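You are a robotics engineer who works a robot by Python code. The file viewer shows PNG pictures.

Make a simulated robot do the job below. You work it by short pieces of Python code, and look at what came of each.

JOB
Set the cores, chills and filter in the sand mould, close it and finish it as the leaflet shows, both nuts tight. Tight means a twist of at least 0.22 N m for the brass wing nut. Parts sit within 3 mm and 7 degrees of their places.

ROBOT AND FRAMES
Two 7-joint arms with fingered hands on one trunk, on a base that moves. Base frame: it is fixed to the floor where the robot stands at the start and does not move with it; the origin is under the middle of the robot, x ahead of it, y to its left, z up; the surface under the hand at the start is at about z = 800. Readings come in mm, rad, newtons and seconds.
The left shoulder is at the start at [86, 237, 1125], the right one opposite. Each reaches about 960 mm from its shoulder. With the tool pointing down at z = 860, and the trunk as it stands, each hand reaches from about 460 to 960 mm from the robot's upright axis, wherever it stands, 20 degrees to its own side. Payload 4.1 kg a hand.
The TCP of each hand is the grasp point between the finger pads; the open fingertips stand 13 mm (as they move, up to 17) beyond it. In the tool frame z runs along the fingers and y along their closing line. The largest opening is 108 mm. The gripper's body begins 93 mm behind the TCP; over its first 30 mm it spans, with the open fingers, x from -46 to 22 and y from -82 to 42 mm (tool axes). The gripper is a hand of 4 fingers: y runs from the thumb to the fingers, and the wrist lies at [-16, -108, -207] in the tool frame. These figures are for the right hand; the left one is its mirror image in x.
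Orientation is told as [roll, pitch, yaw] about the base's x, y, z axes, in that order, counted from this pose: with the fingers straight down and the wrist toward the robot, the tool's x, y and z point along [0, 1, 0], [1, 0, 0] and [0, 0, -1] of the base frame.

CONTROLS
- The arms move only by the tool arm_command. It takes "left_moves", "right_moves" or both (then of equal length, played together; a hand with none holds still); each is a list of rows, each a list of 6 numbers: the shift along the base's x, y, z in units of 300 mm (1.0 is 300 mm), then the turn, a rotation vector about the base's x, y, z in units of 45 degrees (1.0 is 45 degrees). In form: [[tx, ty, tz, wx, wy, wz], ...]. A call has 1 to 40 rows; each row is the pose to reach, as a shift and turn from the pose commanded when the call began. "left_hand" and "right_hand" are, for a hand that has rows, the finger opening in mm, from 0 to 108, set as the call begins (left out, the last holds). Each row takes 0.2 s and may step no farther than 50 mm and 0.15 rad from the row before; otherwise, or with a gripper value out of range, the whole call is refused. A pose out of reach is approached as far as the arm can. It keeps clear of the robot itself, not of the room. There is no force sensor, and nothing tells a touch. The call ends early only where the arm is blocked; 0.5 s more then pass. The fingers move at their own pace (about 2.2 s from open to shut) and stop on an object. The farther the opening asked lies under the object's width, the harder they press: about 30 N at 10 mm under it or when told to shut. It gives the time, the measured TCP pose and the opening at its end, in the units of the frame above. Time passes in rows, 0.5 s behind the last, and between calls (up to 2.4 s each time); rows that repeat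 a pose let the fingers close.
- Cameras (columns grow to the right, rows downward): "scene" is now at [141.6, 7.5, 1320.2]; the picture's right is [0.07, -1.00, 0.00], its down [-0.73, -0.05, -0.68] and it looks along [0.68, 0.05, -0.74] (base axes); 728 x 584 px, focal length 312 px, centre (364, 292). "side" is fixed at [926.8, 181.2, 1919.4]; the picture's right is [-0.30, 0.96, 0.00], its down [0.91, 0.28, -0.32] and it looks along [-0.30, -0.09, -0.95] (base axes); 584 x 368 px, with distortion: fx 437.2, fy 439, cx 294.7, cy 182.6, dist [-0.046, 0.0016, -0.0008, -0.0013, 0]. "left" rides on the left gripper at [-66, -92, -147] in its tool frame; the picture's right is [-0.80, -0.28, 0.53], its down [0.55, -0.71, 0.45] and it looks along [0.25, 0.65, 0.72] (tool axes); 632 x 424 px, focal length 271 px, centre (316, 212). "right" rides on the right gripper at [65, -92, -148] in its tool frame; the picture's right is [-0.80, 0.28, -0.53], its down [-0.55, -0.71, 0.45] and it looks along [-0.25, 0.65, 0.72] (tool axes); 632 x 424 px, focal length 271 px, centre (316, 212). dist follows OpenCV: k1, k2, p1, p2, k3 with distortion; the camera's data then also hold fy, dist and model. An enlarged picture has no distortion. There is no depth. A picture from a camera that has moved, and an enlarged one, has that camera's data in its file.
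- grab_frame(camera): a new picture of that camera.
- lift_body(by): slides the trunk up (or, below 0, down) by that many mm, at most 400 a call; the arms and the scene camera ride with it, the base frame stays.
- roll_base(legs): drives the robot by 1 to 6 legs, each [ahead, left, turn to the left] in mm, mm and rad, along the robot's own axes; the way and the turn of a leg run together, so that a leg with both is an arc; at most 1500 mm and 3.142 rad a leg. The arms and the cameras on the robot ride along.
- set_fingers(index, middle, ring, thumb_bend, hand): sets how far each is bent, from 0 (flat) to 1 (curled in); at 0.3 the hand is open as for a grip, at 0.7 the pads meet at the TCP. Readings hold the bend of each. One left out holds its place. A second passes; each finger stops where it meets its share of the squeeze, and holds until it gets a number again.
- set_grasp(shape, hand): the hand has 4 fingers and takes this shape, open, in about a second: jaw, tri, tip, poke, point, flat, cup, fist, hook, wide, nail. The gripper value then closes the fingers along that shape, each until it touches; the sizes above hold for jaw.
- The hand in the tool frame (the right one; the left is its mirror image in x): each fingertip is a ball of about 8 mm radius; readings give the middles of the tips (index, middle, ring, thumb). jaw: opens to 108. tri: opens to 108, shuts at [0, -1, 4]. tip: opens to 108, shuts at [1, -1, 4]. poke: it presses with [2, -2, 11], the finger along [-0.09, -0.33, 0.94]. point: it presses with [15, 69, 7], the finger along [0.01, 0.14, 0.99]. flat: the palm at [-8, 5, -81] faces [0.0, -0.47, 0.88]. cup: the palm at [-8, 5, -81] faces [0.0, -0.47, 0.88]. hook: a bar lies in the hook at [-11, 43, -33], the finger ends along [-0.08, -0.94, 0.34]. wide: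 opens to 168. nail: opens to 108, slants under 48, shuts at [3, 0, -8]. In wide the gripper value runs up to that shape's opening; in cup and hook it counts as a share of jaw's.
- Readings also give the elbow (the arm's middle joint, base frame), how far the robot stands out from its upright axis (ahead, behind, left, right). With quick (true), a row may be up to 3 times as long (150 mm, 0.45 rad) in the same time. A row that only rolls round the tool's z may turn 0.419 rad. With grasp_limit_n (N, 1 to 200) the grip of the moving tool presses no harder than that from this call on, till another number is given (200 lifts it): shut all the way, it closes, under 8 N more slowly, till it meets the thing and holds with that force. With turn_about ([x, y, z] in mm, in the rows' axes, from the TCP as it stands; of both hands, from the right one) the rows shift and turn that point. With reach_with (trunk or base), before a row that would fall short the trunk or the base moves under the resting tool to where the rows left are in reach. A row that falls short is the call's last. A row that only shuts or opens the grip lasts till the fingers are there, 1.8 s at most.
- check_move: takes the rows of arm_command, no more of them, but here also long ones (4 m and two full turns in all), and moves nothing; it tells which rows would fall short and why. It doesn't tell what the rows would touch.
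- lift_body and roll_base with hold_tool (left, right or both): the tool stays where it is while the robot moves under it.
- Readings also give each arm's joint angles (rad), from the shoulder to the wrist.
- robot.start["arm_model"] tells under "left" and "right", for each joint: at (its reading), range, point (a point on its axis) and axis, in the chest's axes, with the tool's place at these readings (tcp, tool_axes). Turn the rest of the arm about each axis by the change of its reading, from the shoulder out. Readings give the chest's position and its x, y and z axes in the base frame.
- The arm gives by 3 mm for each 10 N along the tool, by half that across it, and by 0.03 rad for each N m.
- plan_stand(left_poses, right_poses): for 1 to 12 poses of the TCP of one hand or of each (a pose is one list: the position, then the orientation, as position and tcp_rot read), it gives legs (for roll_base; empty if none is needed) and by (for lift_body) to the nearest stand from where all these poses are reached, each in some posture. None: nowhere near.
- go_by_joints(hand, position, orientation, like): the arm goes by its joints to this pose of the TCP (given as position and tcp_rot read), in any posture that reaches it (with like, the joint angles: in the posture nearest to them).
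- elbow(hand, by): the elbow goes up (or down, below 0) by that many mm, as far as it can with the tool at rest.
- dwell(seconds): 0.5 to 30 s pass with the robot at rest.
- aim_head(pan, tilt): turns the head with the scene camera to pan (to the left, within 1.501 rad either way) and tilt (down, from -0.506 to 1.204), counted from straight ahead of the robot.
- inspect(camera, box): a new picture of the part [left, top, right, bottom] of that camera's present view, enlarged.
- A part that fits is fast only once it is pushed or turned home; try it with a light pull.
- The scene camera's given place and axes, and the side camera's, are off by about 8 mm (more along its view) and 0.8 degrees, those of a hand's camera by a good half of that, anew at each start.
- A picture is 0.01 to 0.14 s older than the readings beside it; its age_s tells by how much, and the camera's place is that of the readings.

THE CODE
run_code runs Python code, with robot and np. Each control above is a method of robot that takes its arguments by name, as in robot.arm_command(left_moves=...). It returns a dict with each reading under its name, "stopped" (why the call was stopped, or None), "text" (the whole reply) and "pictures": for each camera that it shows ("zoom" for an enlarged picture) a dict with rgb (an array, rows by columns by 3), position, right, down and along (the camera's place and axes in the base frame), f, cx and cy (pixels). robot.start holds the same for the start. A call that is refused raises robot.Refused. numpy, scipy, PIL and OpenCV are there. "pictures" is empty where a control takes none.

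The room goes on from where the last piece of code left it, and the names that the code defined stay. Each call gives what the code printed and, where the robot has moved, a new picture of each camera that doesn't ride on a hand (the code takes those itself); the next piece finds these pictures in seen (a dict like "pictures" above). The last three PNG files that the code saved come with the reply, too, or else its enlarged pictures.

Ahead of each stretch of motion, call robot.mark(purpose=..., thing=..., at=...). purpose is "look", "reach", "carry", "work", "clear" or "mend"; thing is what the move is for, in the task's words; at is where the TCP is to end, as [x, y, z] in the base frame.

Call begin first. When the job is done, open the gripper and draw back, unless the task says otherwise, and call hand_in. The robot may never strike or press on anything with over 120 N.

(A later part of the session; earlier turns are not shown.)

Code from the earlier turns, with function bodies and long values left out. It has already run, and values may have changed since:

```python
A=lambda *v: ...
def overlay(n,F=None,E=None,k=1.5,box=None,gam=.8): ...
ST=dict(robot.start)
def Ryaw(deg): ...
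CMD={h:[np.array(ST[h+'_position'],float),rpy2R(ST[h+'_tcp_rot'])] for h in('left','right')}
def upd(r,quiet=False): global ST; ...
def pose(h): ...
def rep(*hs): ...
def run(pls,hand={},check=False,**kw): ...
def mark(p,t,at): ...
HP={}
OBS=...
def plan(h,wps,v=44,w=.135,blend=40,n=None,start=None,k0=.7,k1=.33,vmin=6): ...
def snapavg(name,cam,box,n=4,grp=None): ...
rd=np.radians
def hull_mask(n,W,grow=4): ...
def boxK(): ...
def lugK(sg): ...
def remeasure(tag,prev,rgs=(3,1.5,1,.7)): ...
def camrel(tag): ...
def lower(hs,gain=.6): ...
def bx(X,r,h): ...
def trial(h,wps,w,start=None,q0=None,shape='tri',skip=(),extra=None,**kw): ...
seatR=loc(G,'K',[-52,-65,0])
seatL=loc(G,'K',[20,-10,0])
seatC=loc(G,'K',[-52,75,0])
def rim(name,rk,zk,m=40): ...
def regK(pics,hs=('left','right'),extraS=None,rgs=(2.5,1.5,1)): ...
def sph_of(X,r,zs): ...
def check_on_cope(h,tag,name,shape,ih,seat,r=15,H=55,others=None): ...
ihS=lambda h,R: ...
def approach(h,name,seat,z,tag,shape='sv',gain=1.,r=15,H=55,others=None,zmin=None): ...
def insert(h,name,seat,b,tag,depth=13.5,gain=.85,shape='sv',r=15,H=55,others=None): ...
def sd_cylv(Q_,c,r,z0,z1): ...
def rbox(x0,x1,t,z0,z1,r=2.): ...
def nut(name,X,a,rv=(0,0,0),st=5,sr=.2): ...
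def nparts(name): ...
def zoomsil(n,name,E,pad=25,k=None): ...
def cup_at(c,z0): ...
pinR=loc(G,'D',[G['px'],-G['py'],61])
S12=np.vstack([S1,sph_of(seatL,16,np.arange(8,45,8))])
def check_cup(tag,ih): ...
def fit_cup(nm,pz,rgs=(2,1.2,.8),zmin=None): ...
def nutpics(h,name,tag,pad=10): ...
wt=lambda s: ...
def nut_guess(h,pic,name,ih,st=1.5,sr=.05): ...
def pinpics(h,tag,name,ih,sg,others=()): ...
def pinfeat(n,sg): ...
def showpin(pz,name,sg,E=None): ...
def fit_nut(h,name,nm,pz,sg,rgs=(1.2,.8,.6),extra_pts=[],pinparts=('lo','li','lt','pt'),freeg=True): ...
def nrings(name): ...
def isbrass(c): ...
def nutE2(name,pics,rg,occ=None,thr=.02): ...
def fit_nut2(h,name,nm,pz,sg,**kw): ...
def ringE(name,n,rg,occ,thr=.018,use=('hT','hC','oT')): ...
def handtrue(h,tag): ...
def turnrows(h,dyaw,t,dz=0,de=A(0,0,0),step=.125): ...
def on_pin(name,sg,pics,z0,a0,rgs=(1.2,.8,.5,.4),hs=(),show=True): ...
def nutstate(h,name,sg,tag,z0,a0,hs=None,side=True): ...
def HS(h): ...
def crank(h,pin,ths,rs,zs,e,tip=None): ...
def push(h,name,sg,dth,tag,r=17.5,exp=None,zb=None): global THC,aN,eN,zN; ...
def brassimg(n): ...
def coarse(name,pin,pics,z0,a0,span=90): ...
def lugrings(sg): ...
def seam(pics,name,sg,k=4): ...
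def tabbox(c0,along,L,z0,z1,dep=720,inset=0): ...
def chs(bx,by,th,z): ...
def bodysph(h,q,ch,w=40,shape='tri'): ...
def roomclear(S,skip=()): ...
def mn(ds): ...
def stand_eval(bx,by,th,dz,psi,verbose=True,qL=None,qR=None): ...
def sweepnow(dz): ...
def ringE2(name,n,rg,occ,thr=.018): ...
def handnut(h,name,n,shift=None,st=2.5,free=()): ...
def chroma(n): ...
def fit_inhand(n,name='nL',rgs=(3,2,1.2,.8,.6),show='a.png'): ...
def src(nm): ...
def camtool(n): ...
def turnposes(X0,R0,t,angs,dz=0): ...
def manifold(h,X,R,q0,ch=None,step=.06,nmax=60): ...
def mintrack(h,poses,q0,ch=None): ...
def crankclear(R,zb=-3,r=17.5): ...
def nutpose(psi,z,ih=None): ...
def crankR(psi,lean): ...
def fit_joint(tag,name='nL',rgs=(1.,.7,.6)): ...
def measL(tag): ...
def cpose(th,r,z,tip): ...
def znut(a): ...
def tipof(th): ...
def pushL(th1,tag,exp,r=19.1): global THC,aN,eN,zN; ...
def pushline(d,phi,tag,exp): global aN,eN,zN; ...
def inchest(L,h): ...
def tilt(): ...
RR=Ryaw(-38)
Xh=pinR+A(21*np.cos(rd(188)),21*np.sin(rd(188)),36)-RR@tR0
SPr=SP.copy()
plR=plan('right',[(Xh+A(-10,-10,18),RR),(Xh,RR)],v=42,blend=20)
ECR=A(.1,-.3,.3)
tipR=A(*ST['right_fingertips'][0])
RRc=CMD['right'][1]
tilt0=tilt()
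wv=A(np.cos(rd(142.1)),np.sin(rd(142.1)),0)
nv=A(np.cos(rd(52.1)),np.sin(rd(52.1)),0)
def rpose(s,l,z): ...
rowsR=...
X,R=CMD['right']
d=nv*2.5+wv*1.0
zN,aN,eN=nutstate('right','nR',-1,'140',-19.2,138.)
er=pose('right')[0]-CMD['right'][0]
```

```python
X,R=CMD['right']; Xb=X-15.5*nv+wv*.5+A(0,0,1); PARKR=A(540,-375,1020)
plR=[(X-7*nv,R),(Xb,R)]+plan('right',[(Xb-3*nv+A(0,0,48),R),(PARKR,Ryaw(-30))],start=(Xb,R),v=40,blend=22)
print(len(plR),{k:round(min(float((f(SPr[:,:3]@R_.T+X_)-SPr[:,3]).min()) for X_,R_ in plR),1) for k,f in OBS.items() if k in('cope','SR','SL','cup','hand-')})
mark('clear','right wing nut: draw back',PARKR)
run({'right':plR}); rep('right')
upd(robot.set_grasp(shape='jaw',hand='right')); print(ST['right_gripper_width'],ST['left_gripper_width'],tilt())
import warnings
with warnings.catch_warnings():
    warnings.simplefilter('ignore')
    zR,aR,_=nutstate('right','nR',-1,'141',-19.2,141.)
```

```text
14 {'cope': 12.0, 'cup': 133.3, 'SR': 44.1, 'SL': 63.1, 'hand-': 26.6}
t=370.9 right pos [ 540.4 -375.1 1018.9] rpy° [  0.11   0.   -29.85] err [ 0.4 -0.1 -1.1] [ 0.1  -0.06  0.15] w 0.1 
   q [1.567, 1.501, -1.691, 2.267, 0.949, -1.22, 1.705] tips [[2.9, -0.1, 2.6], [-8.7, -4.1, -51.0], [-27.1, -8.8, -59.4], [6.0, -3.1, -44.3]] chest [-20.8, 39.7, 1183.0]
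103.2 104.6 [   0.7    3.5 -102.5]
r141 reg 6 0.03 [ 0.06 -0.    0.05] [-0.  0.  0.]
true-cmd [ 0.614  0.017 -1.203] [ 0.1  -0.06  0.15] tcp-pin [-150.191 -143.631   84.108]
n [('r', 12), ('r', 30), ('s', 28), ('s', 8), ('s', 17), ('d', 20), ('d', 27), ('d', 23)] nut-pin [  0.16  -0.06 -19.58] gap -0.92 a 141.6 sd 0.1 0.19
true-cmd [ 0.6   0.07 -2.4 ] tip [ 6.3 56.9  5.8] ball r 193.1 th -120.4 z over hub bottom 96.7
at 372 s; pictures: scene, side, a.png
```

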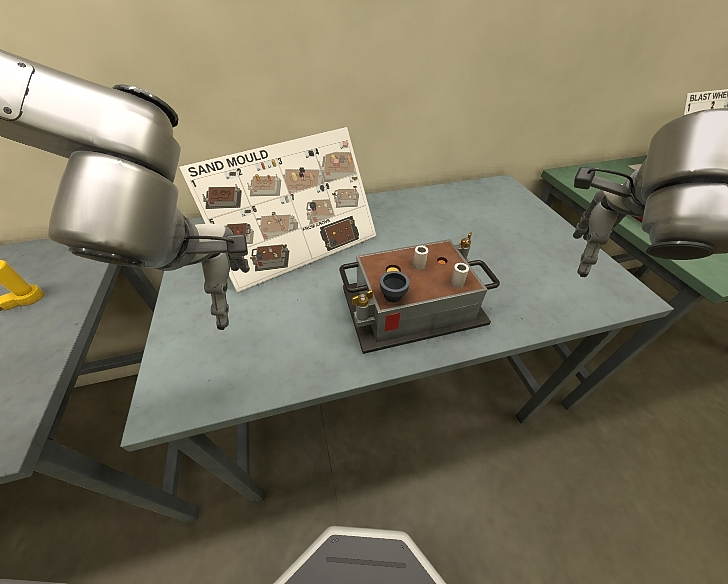

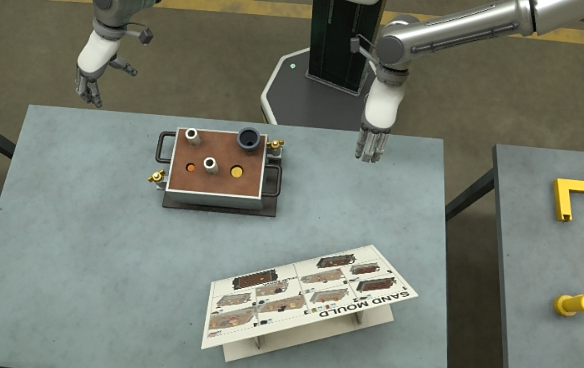

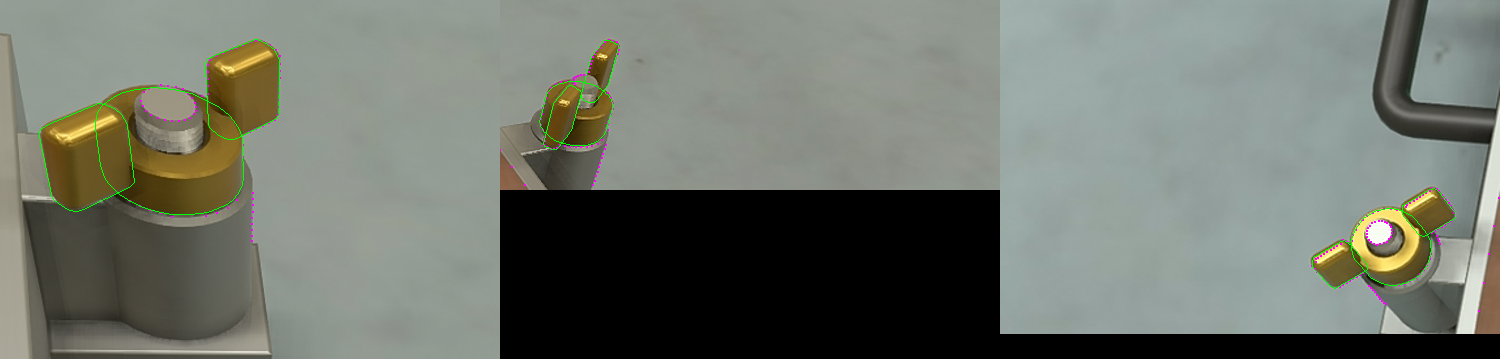

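```python
W=np.array([A(607,-108,0)+A(a,b,z) for a in(-130,130) for b in(-175,175) for z in(810,965)])
snapavg('s150','scene',[335,215,510,356],3); snapavg('d150','side',[140,115,300,216],3); snapavg('s151','scene',[235,195,385,290],3)
snapavg('s150f','scene',None,1); snapavg('d150f','side',None,1)
regK(['s150','d150'],extraS=np.vstack([S12,sph_of(seatC,30,[10,20,30])]))
print([k for k in HP], seatC,seatR,seatL)
def circ(c,r,z): t=np.linspace(0,6.283,48); return np.c_[c[0]+r*np.cos(t),c[1]+r*np.sin(t),np.full(48,z)]
F=[circ(seatC,28,955.8),circ(seatR,14,957),circ(seatL,14,957)]
overlay('s150',F,None,k=1.5).save('a.png'); overlay('d150',F,None,k=2).save('b.png'); overlay('s151',None,None,k=1.4).save('c.png')
```

```text
s150 reg 133 0.37 [ 0.12 -0.11  0.04] [-0.01 -0.   -0.01]
d150 reg 105 0.23 [-0.01  0.02  0.15] [-0.  0. -0.]
['h1', 'h2', 'h3', 'h4', 'h5', 'h6', 'h7', 's1', 's2', 'nR', 'nL', 'c1', 'n0', 'n1'] [540.171 -46.698 913.827] [ 570.984 -183.265  913.81 ] [ 629.113 -113.767  913.726]
at 372 s; pictures: a.png, b.png, c.png
```

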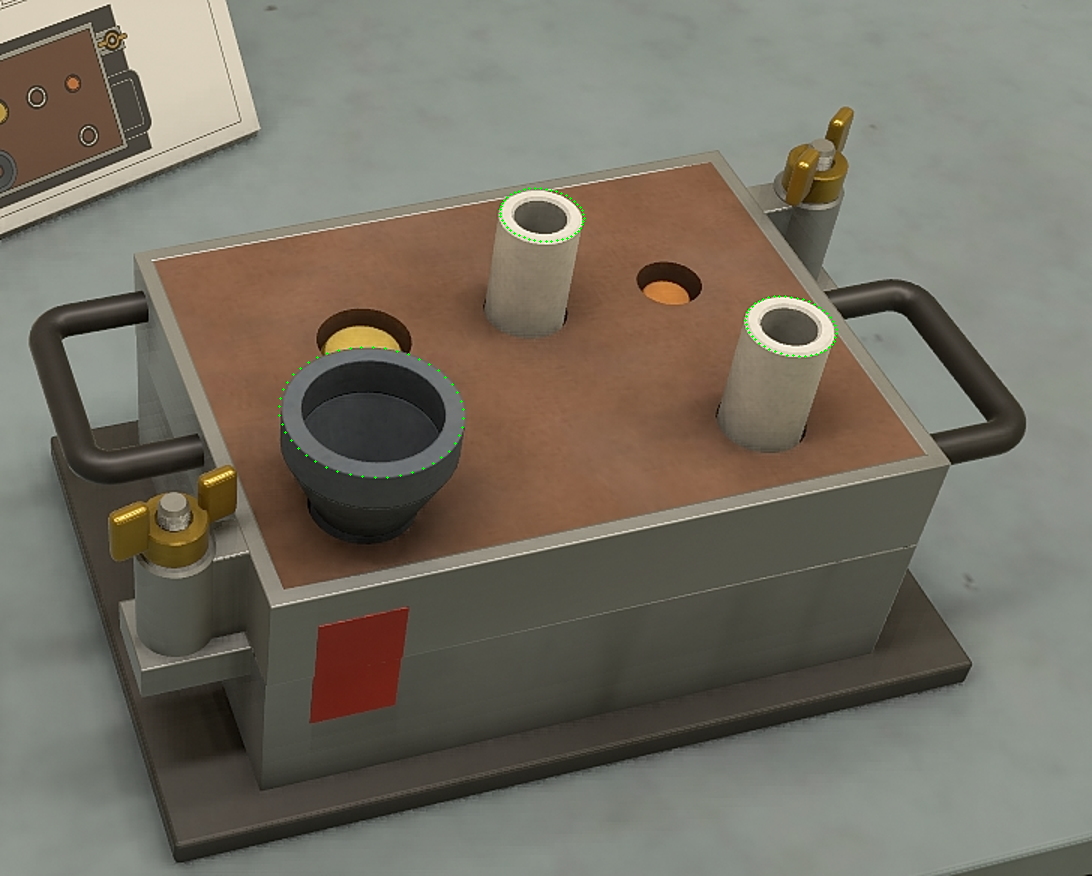

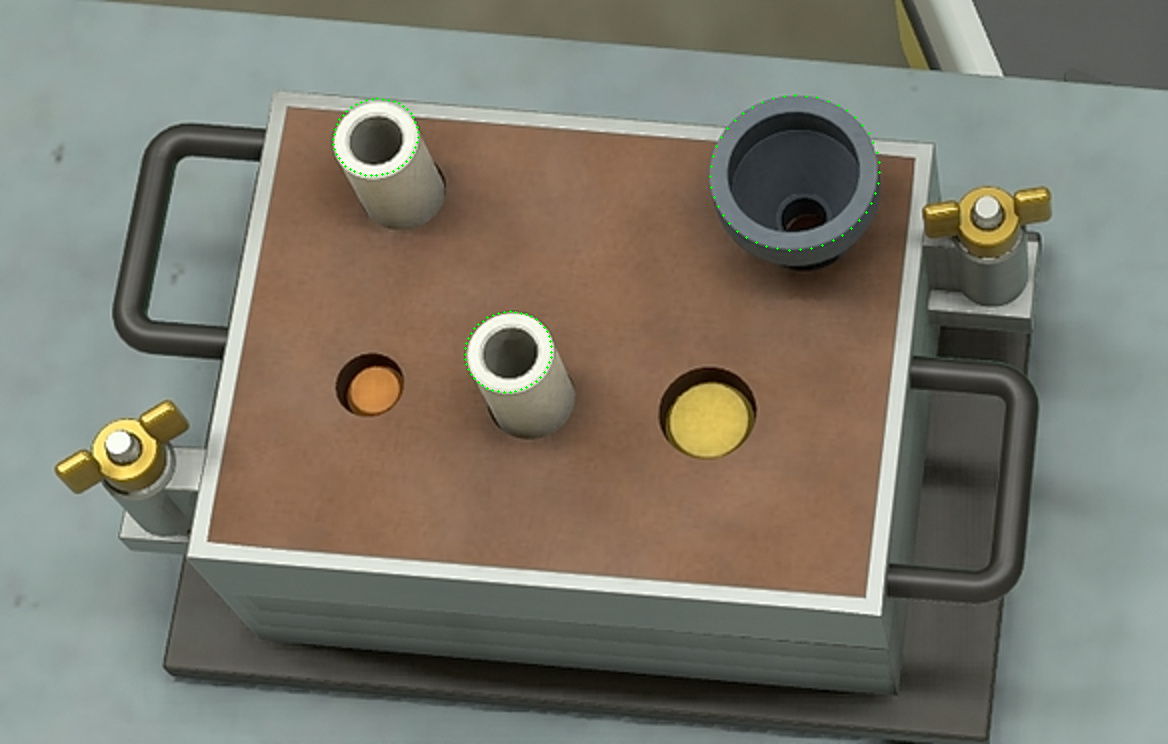

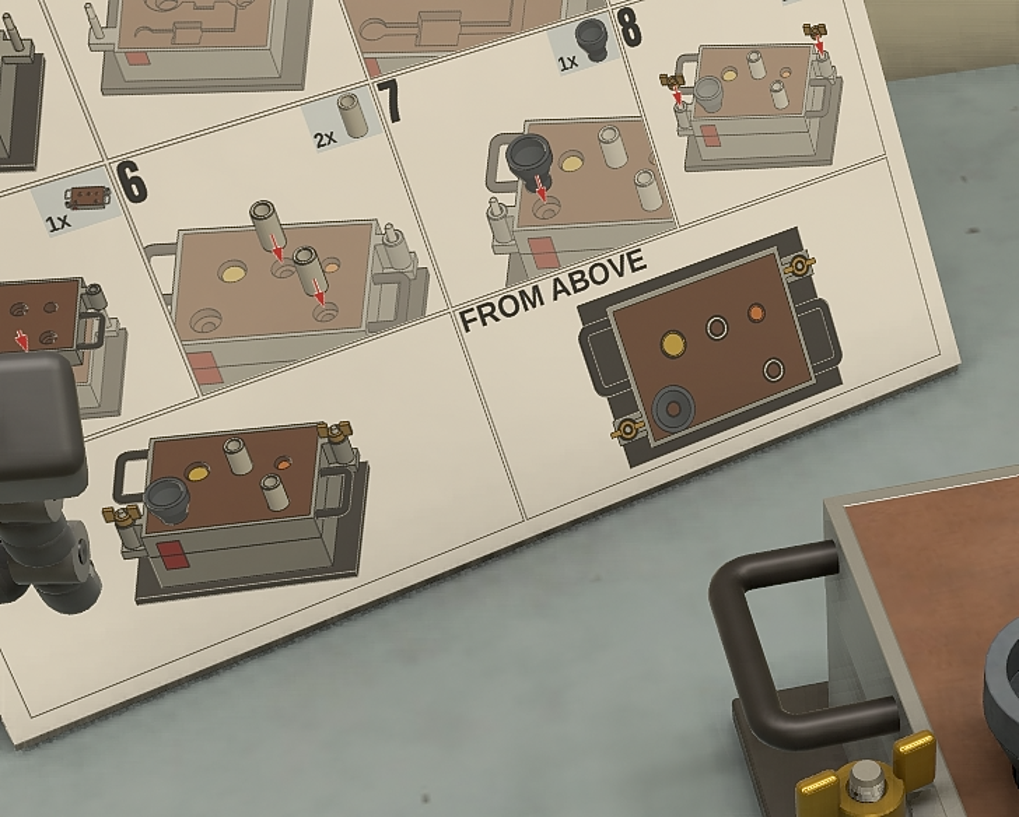

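Request:
hand_in()

```text
Handed in.
```

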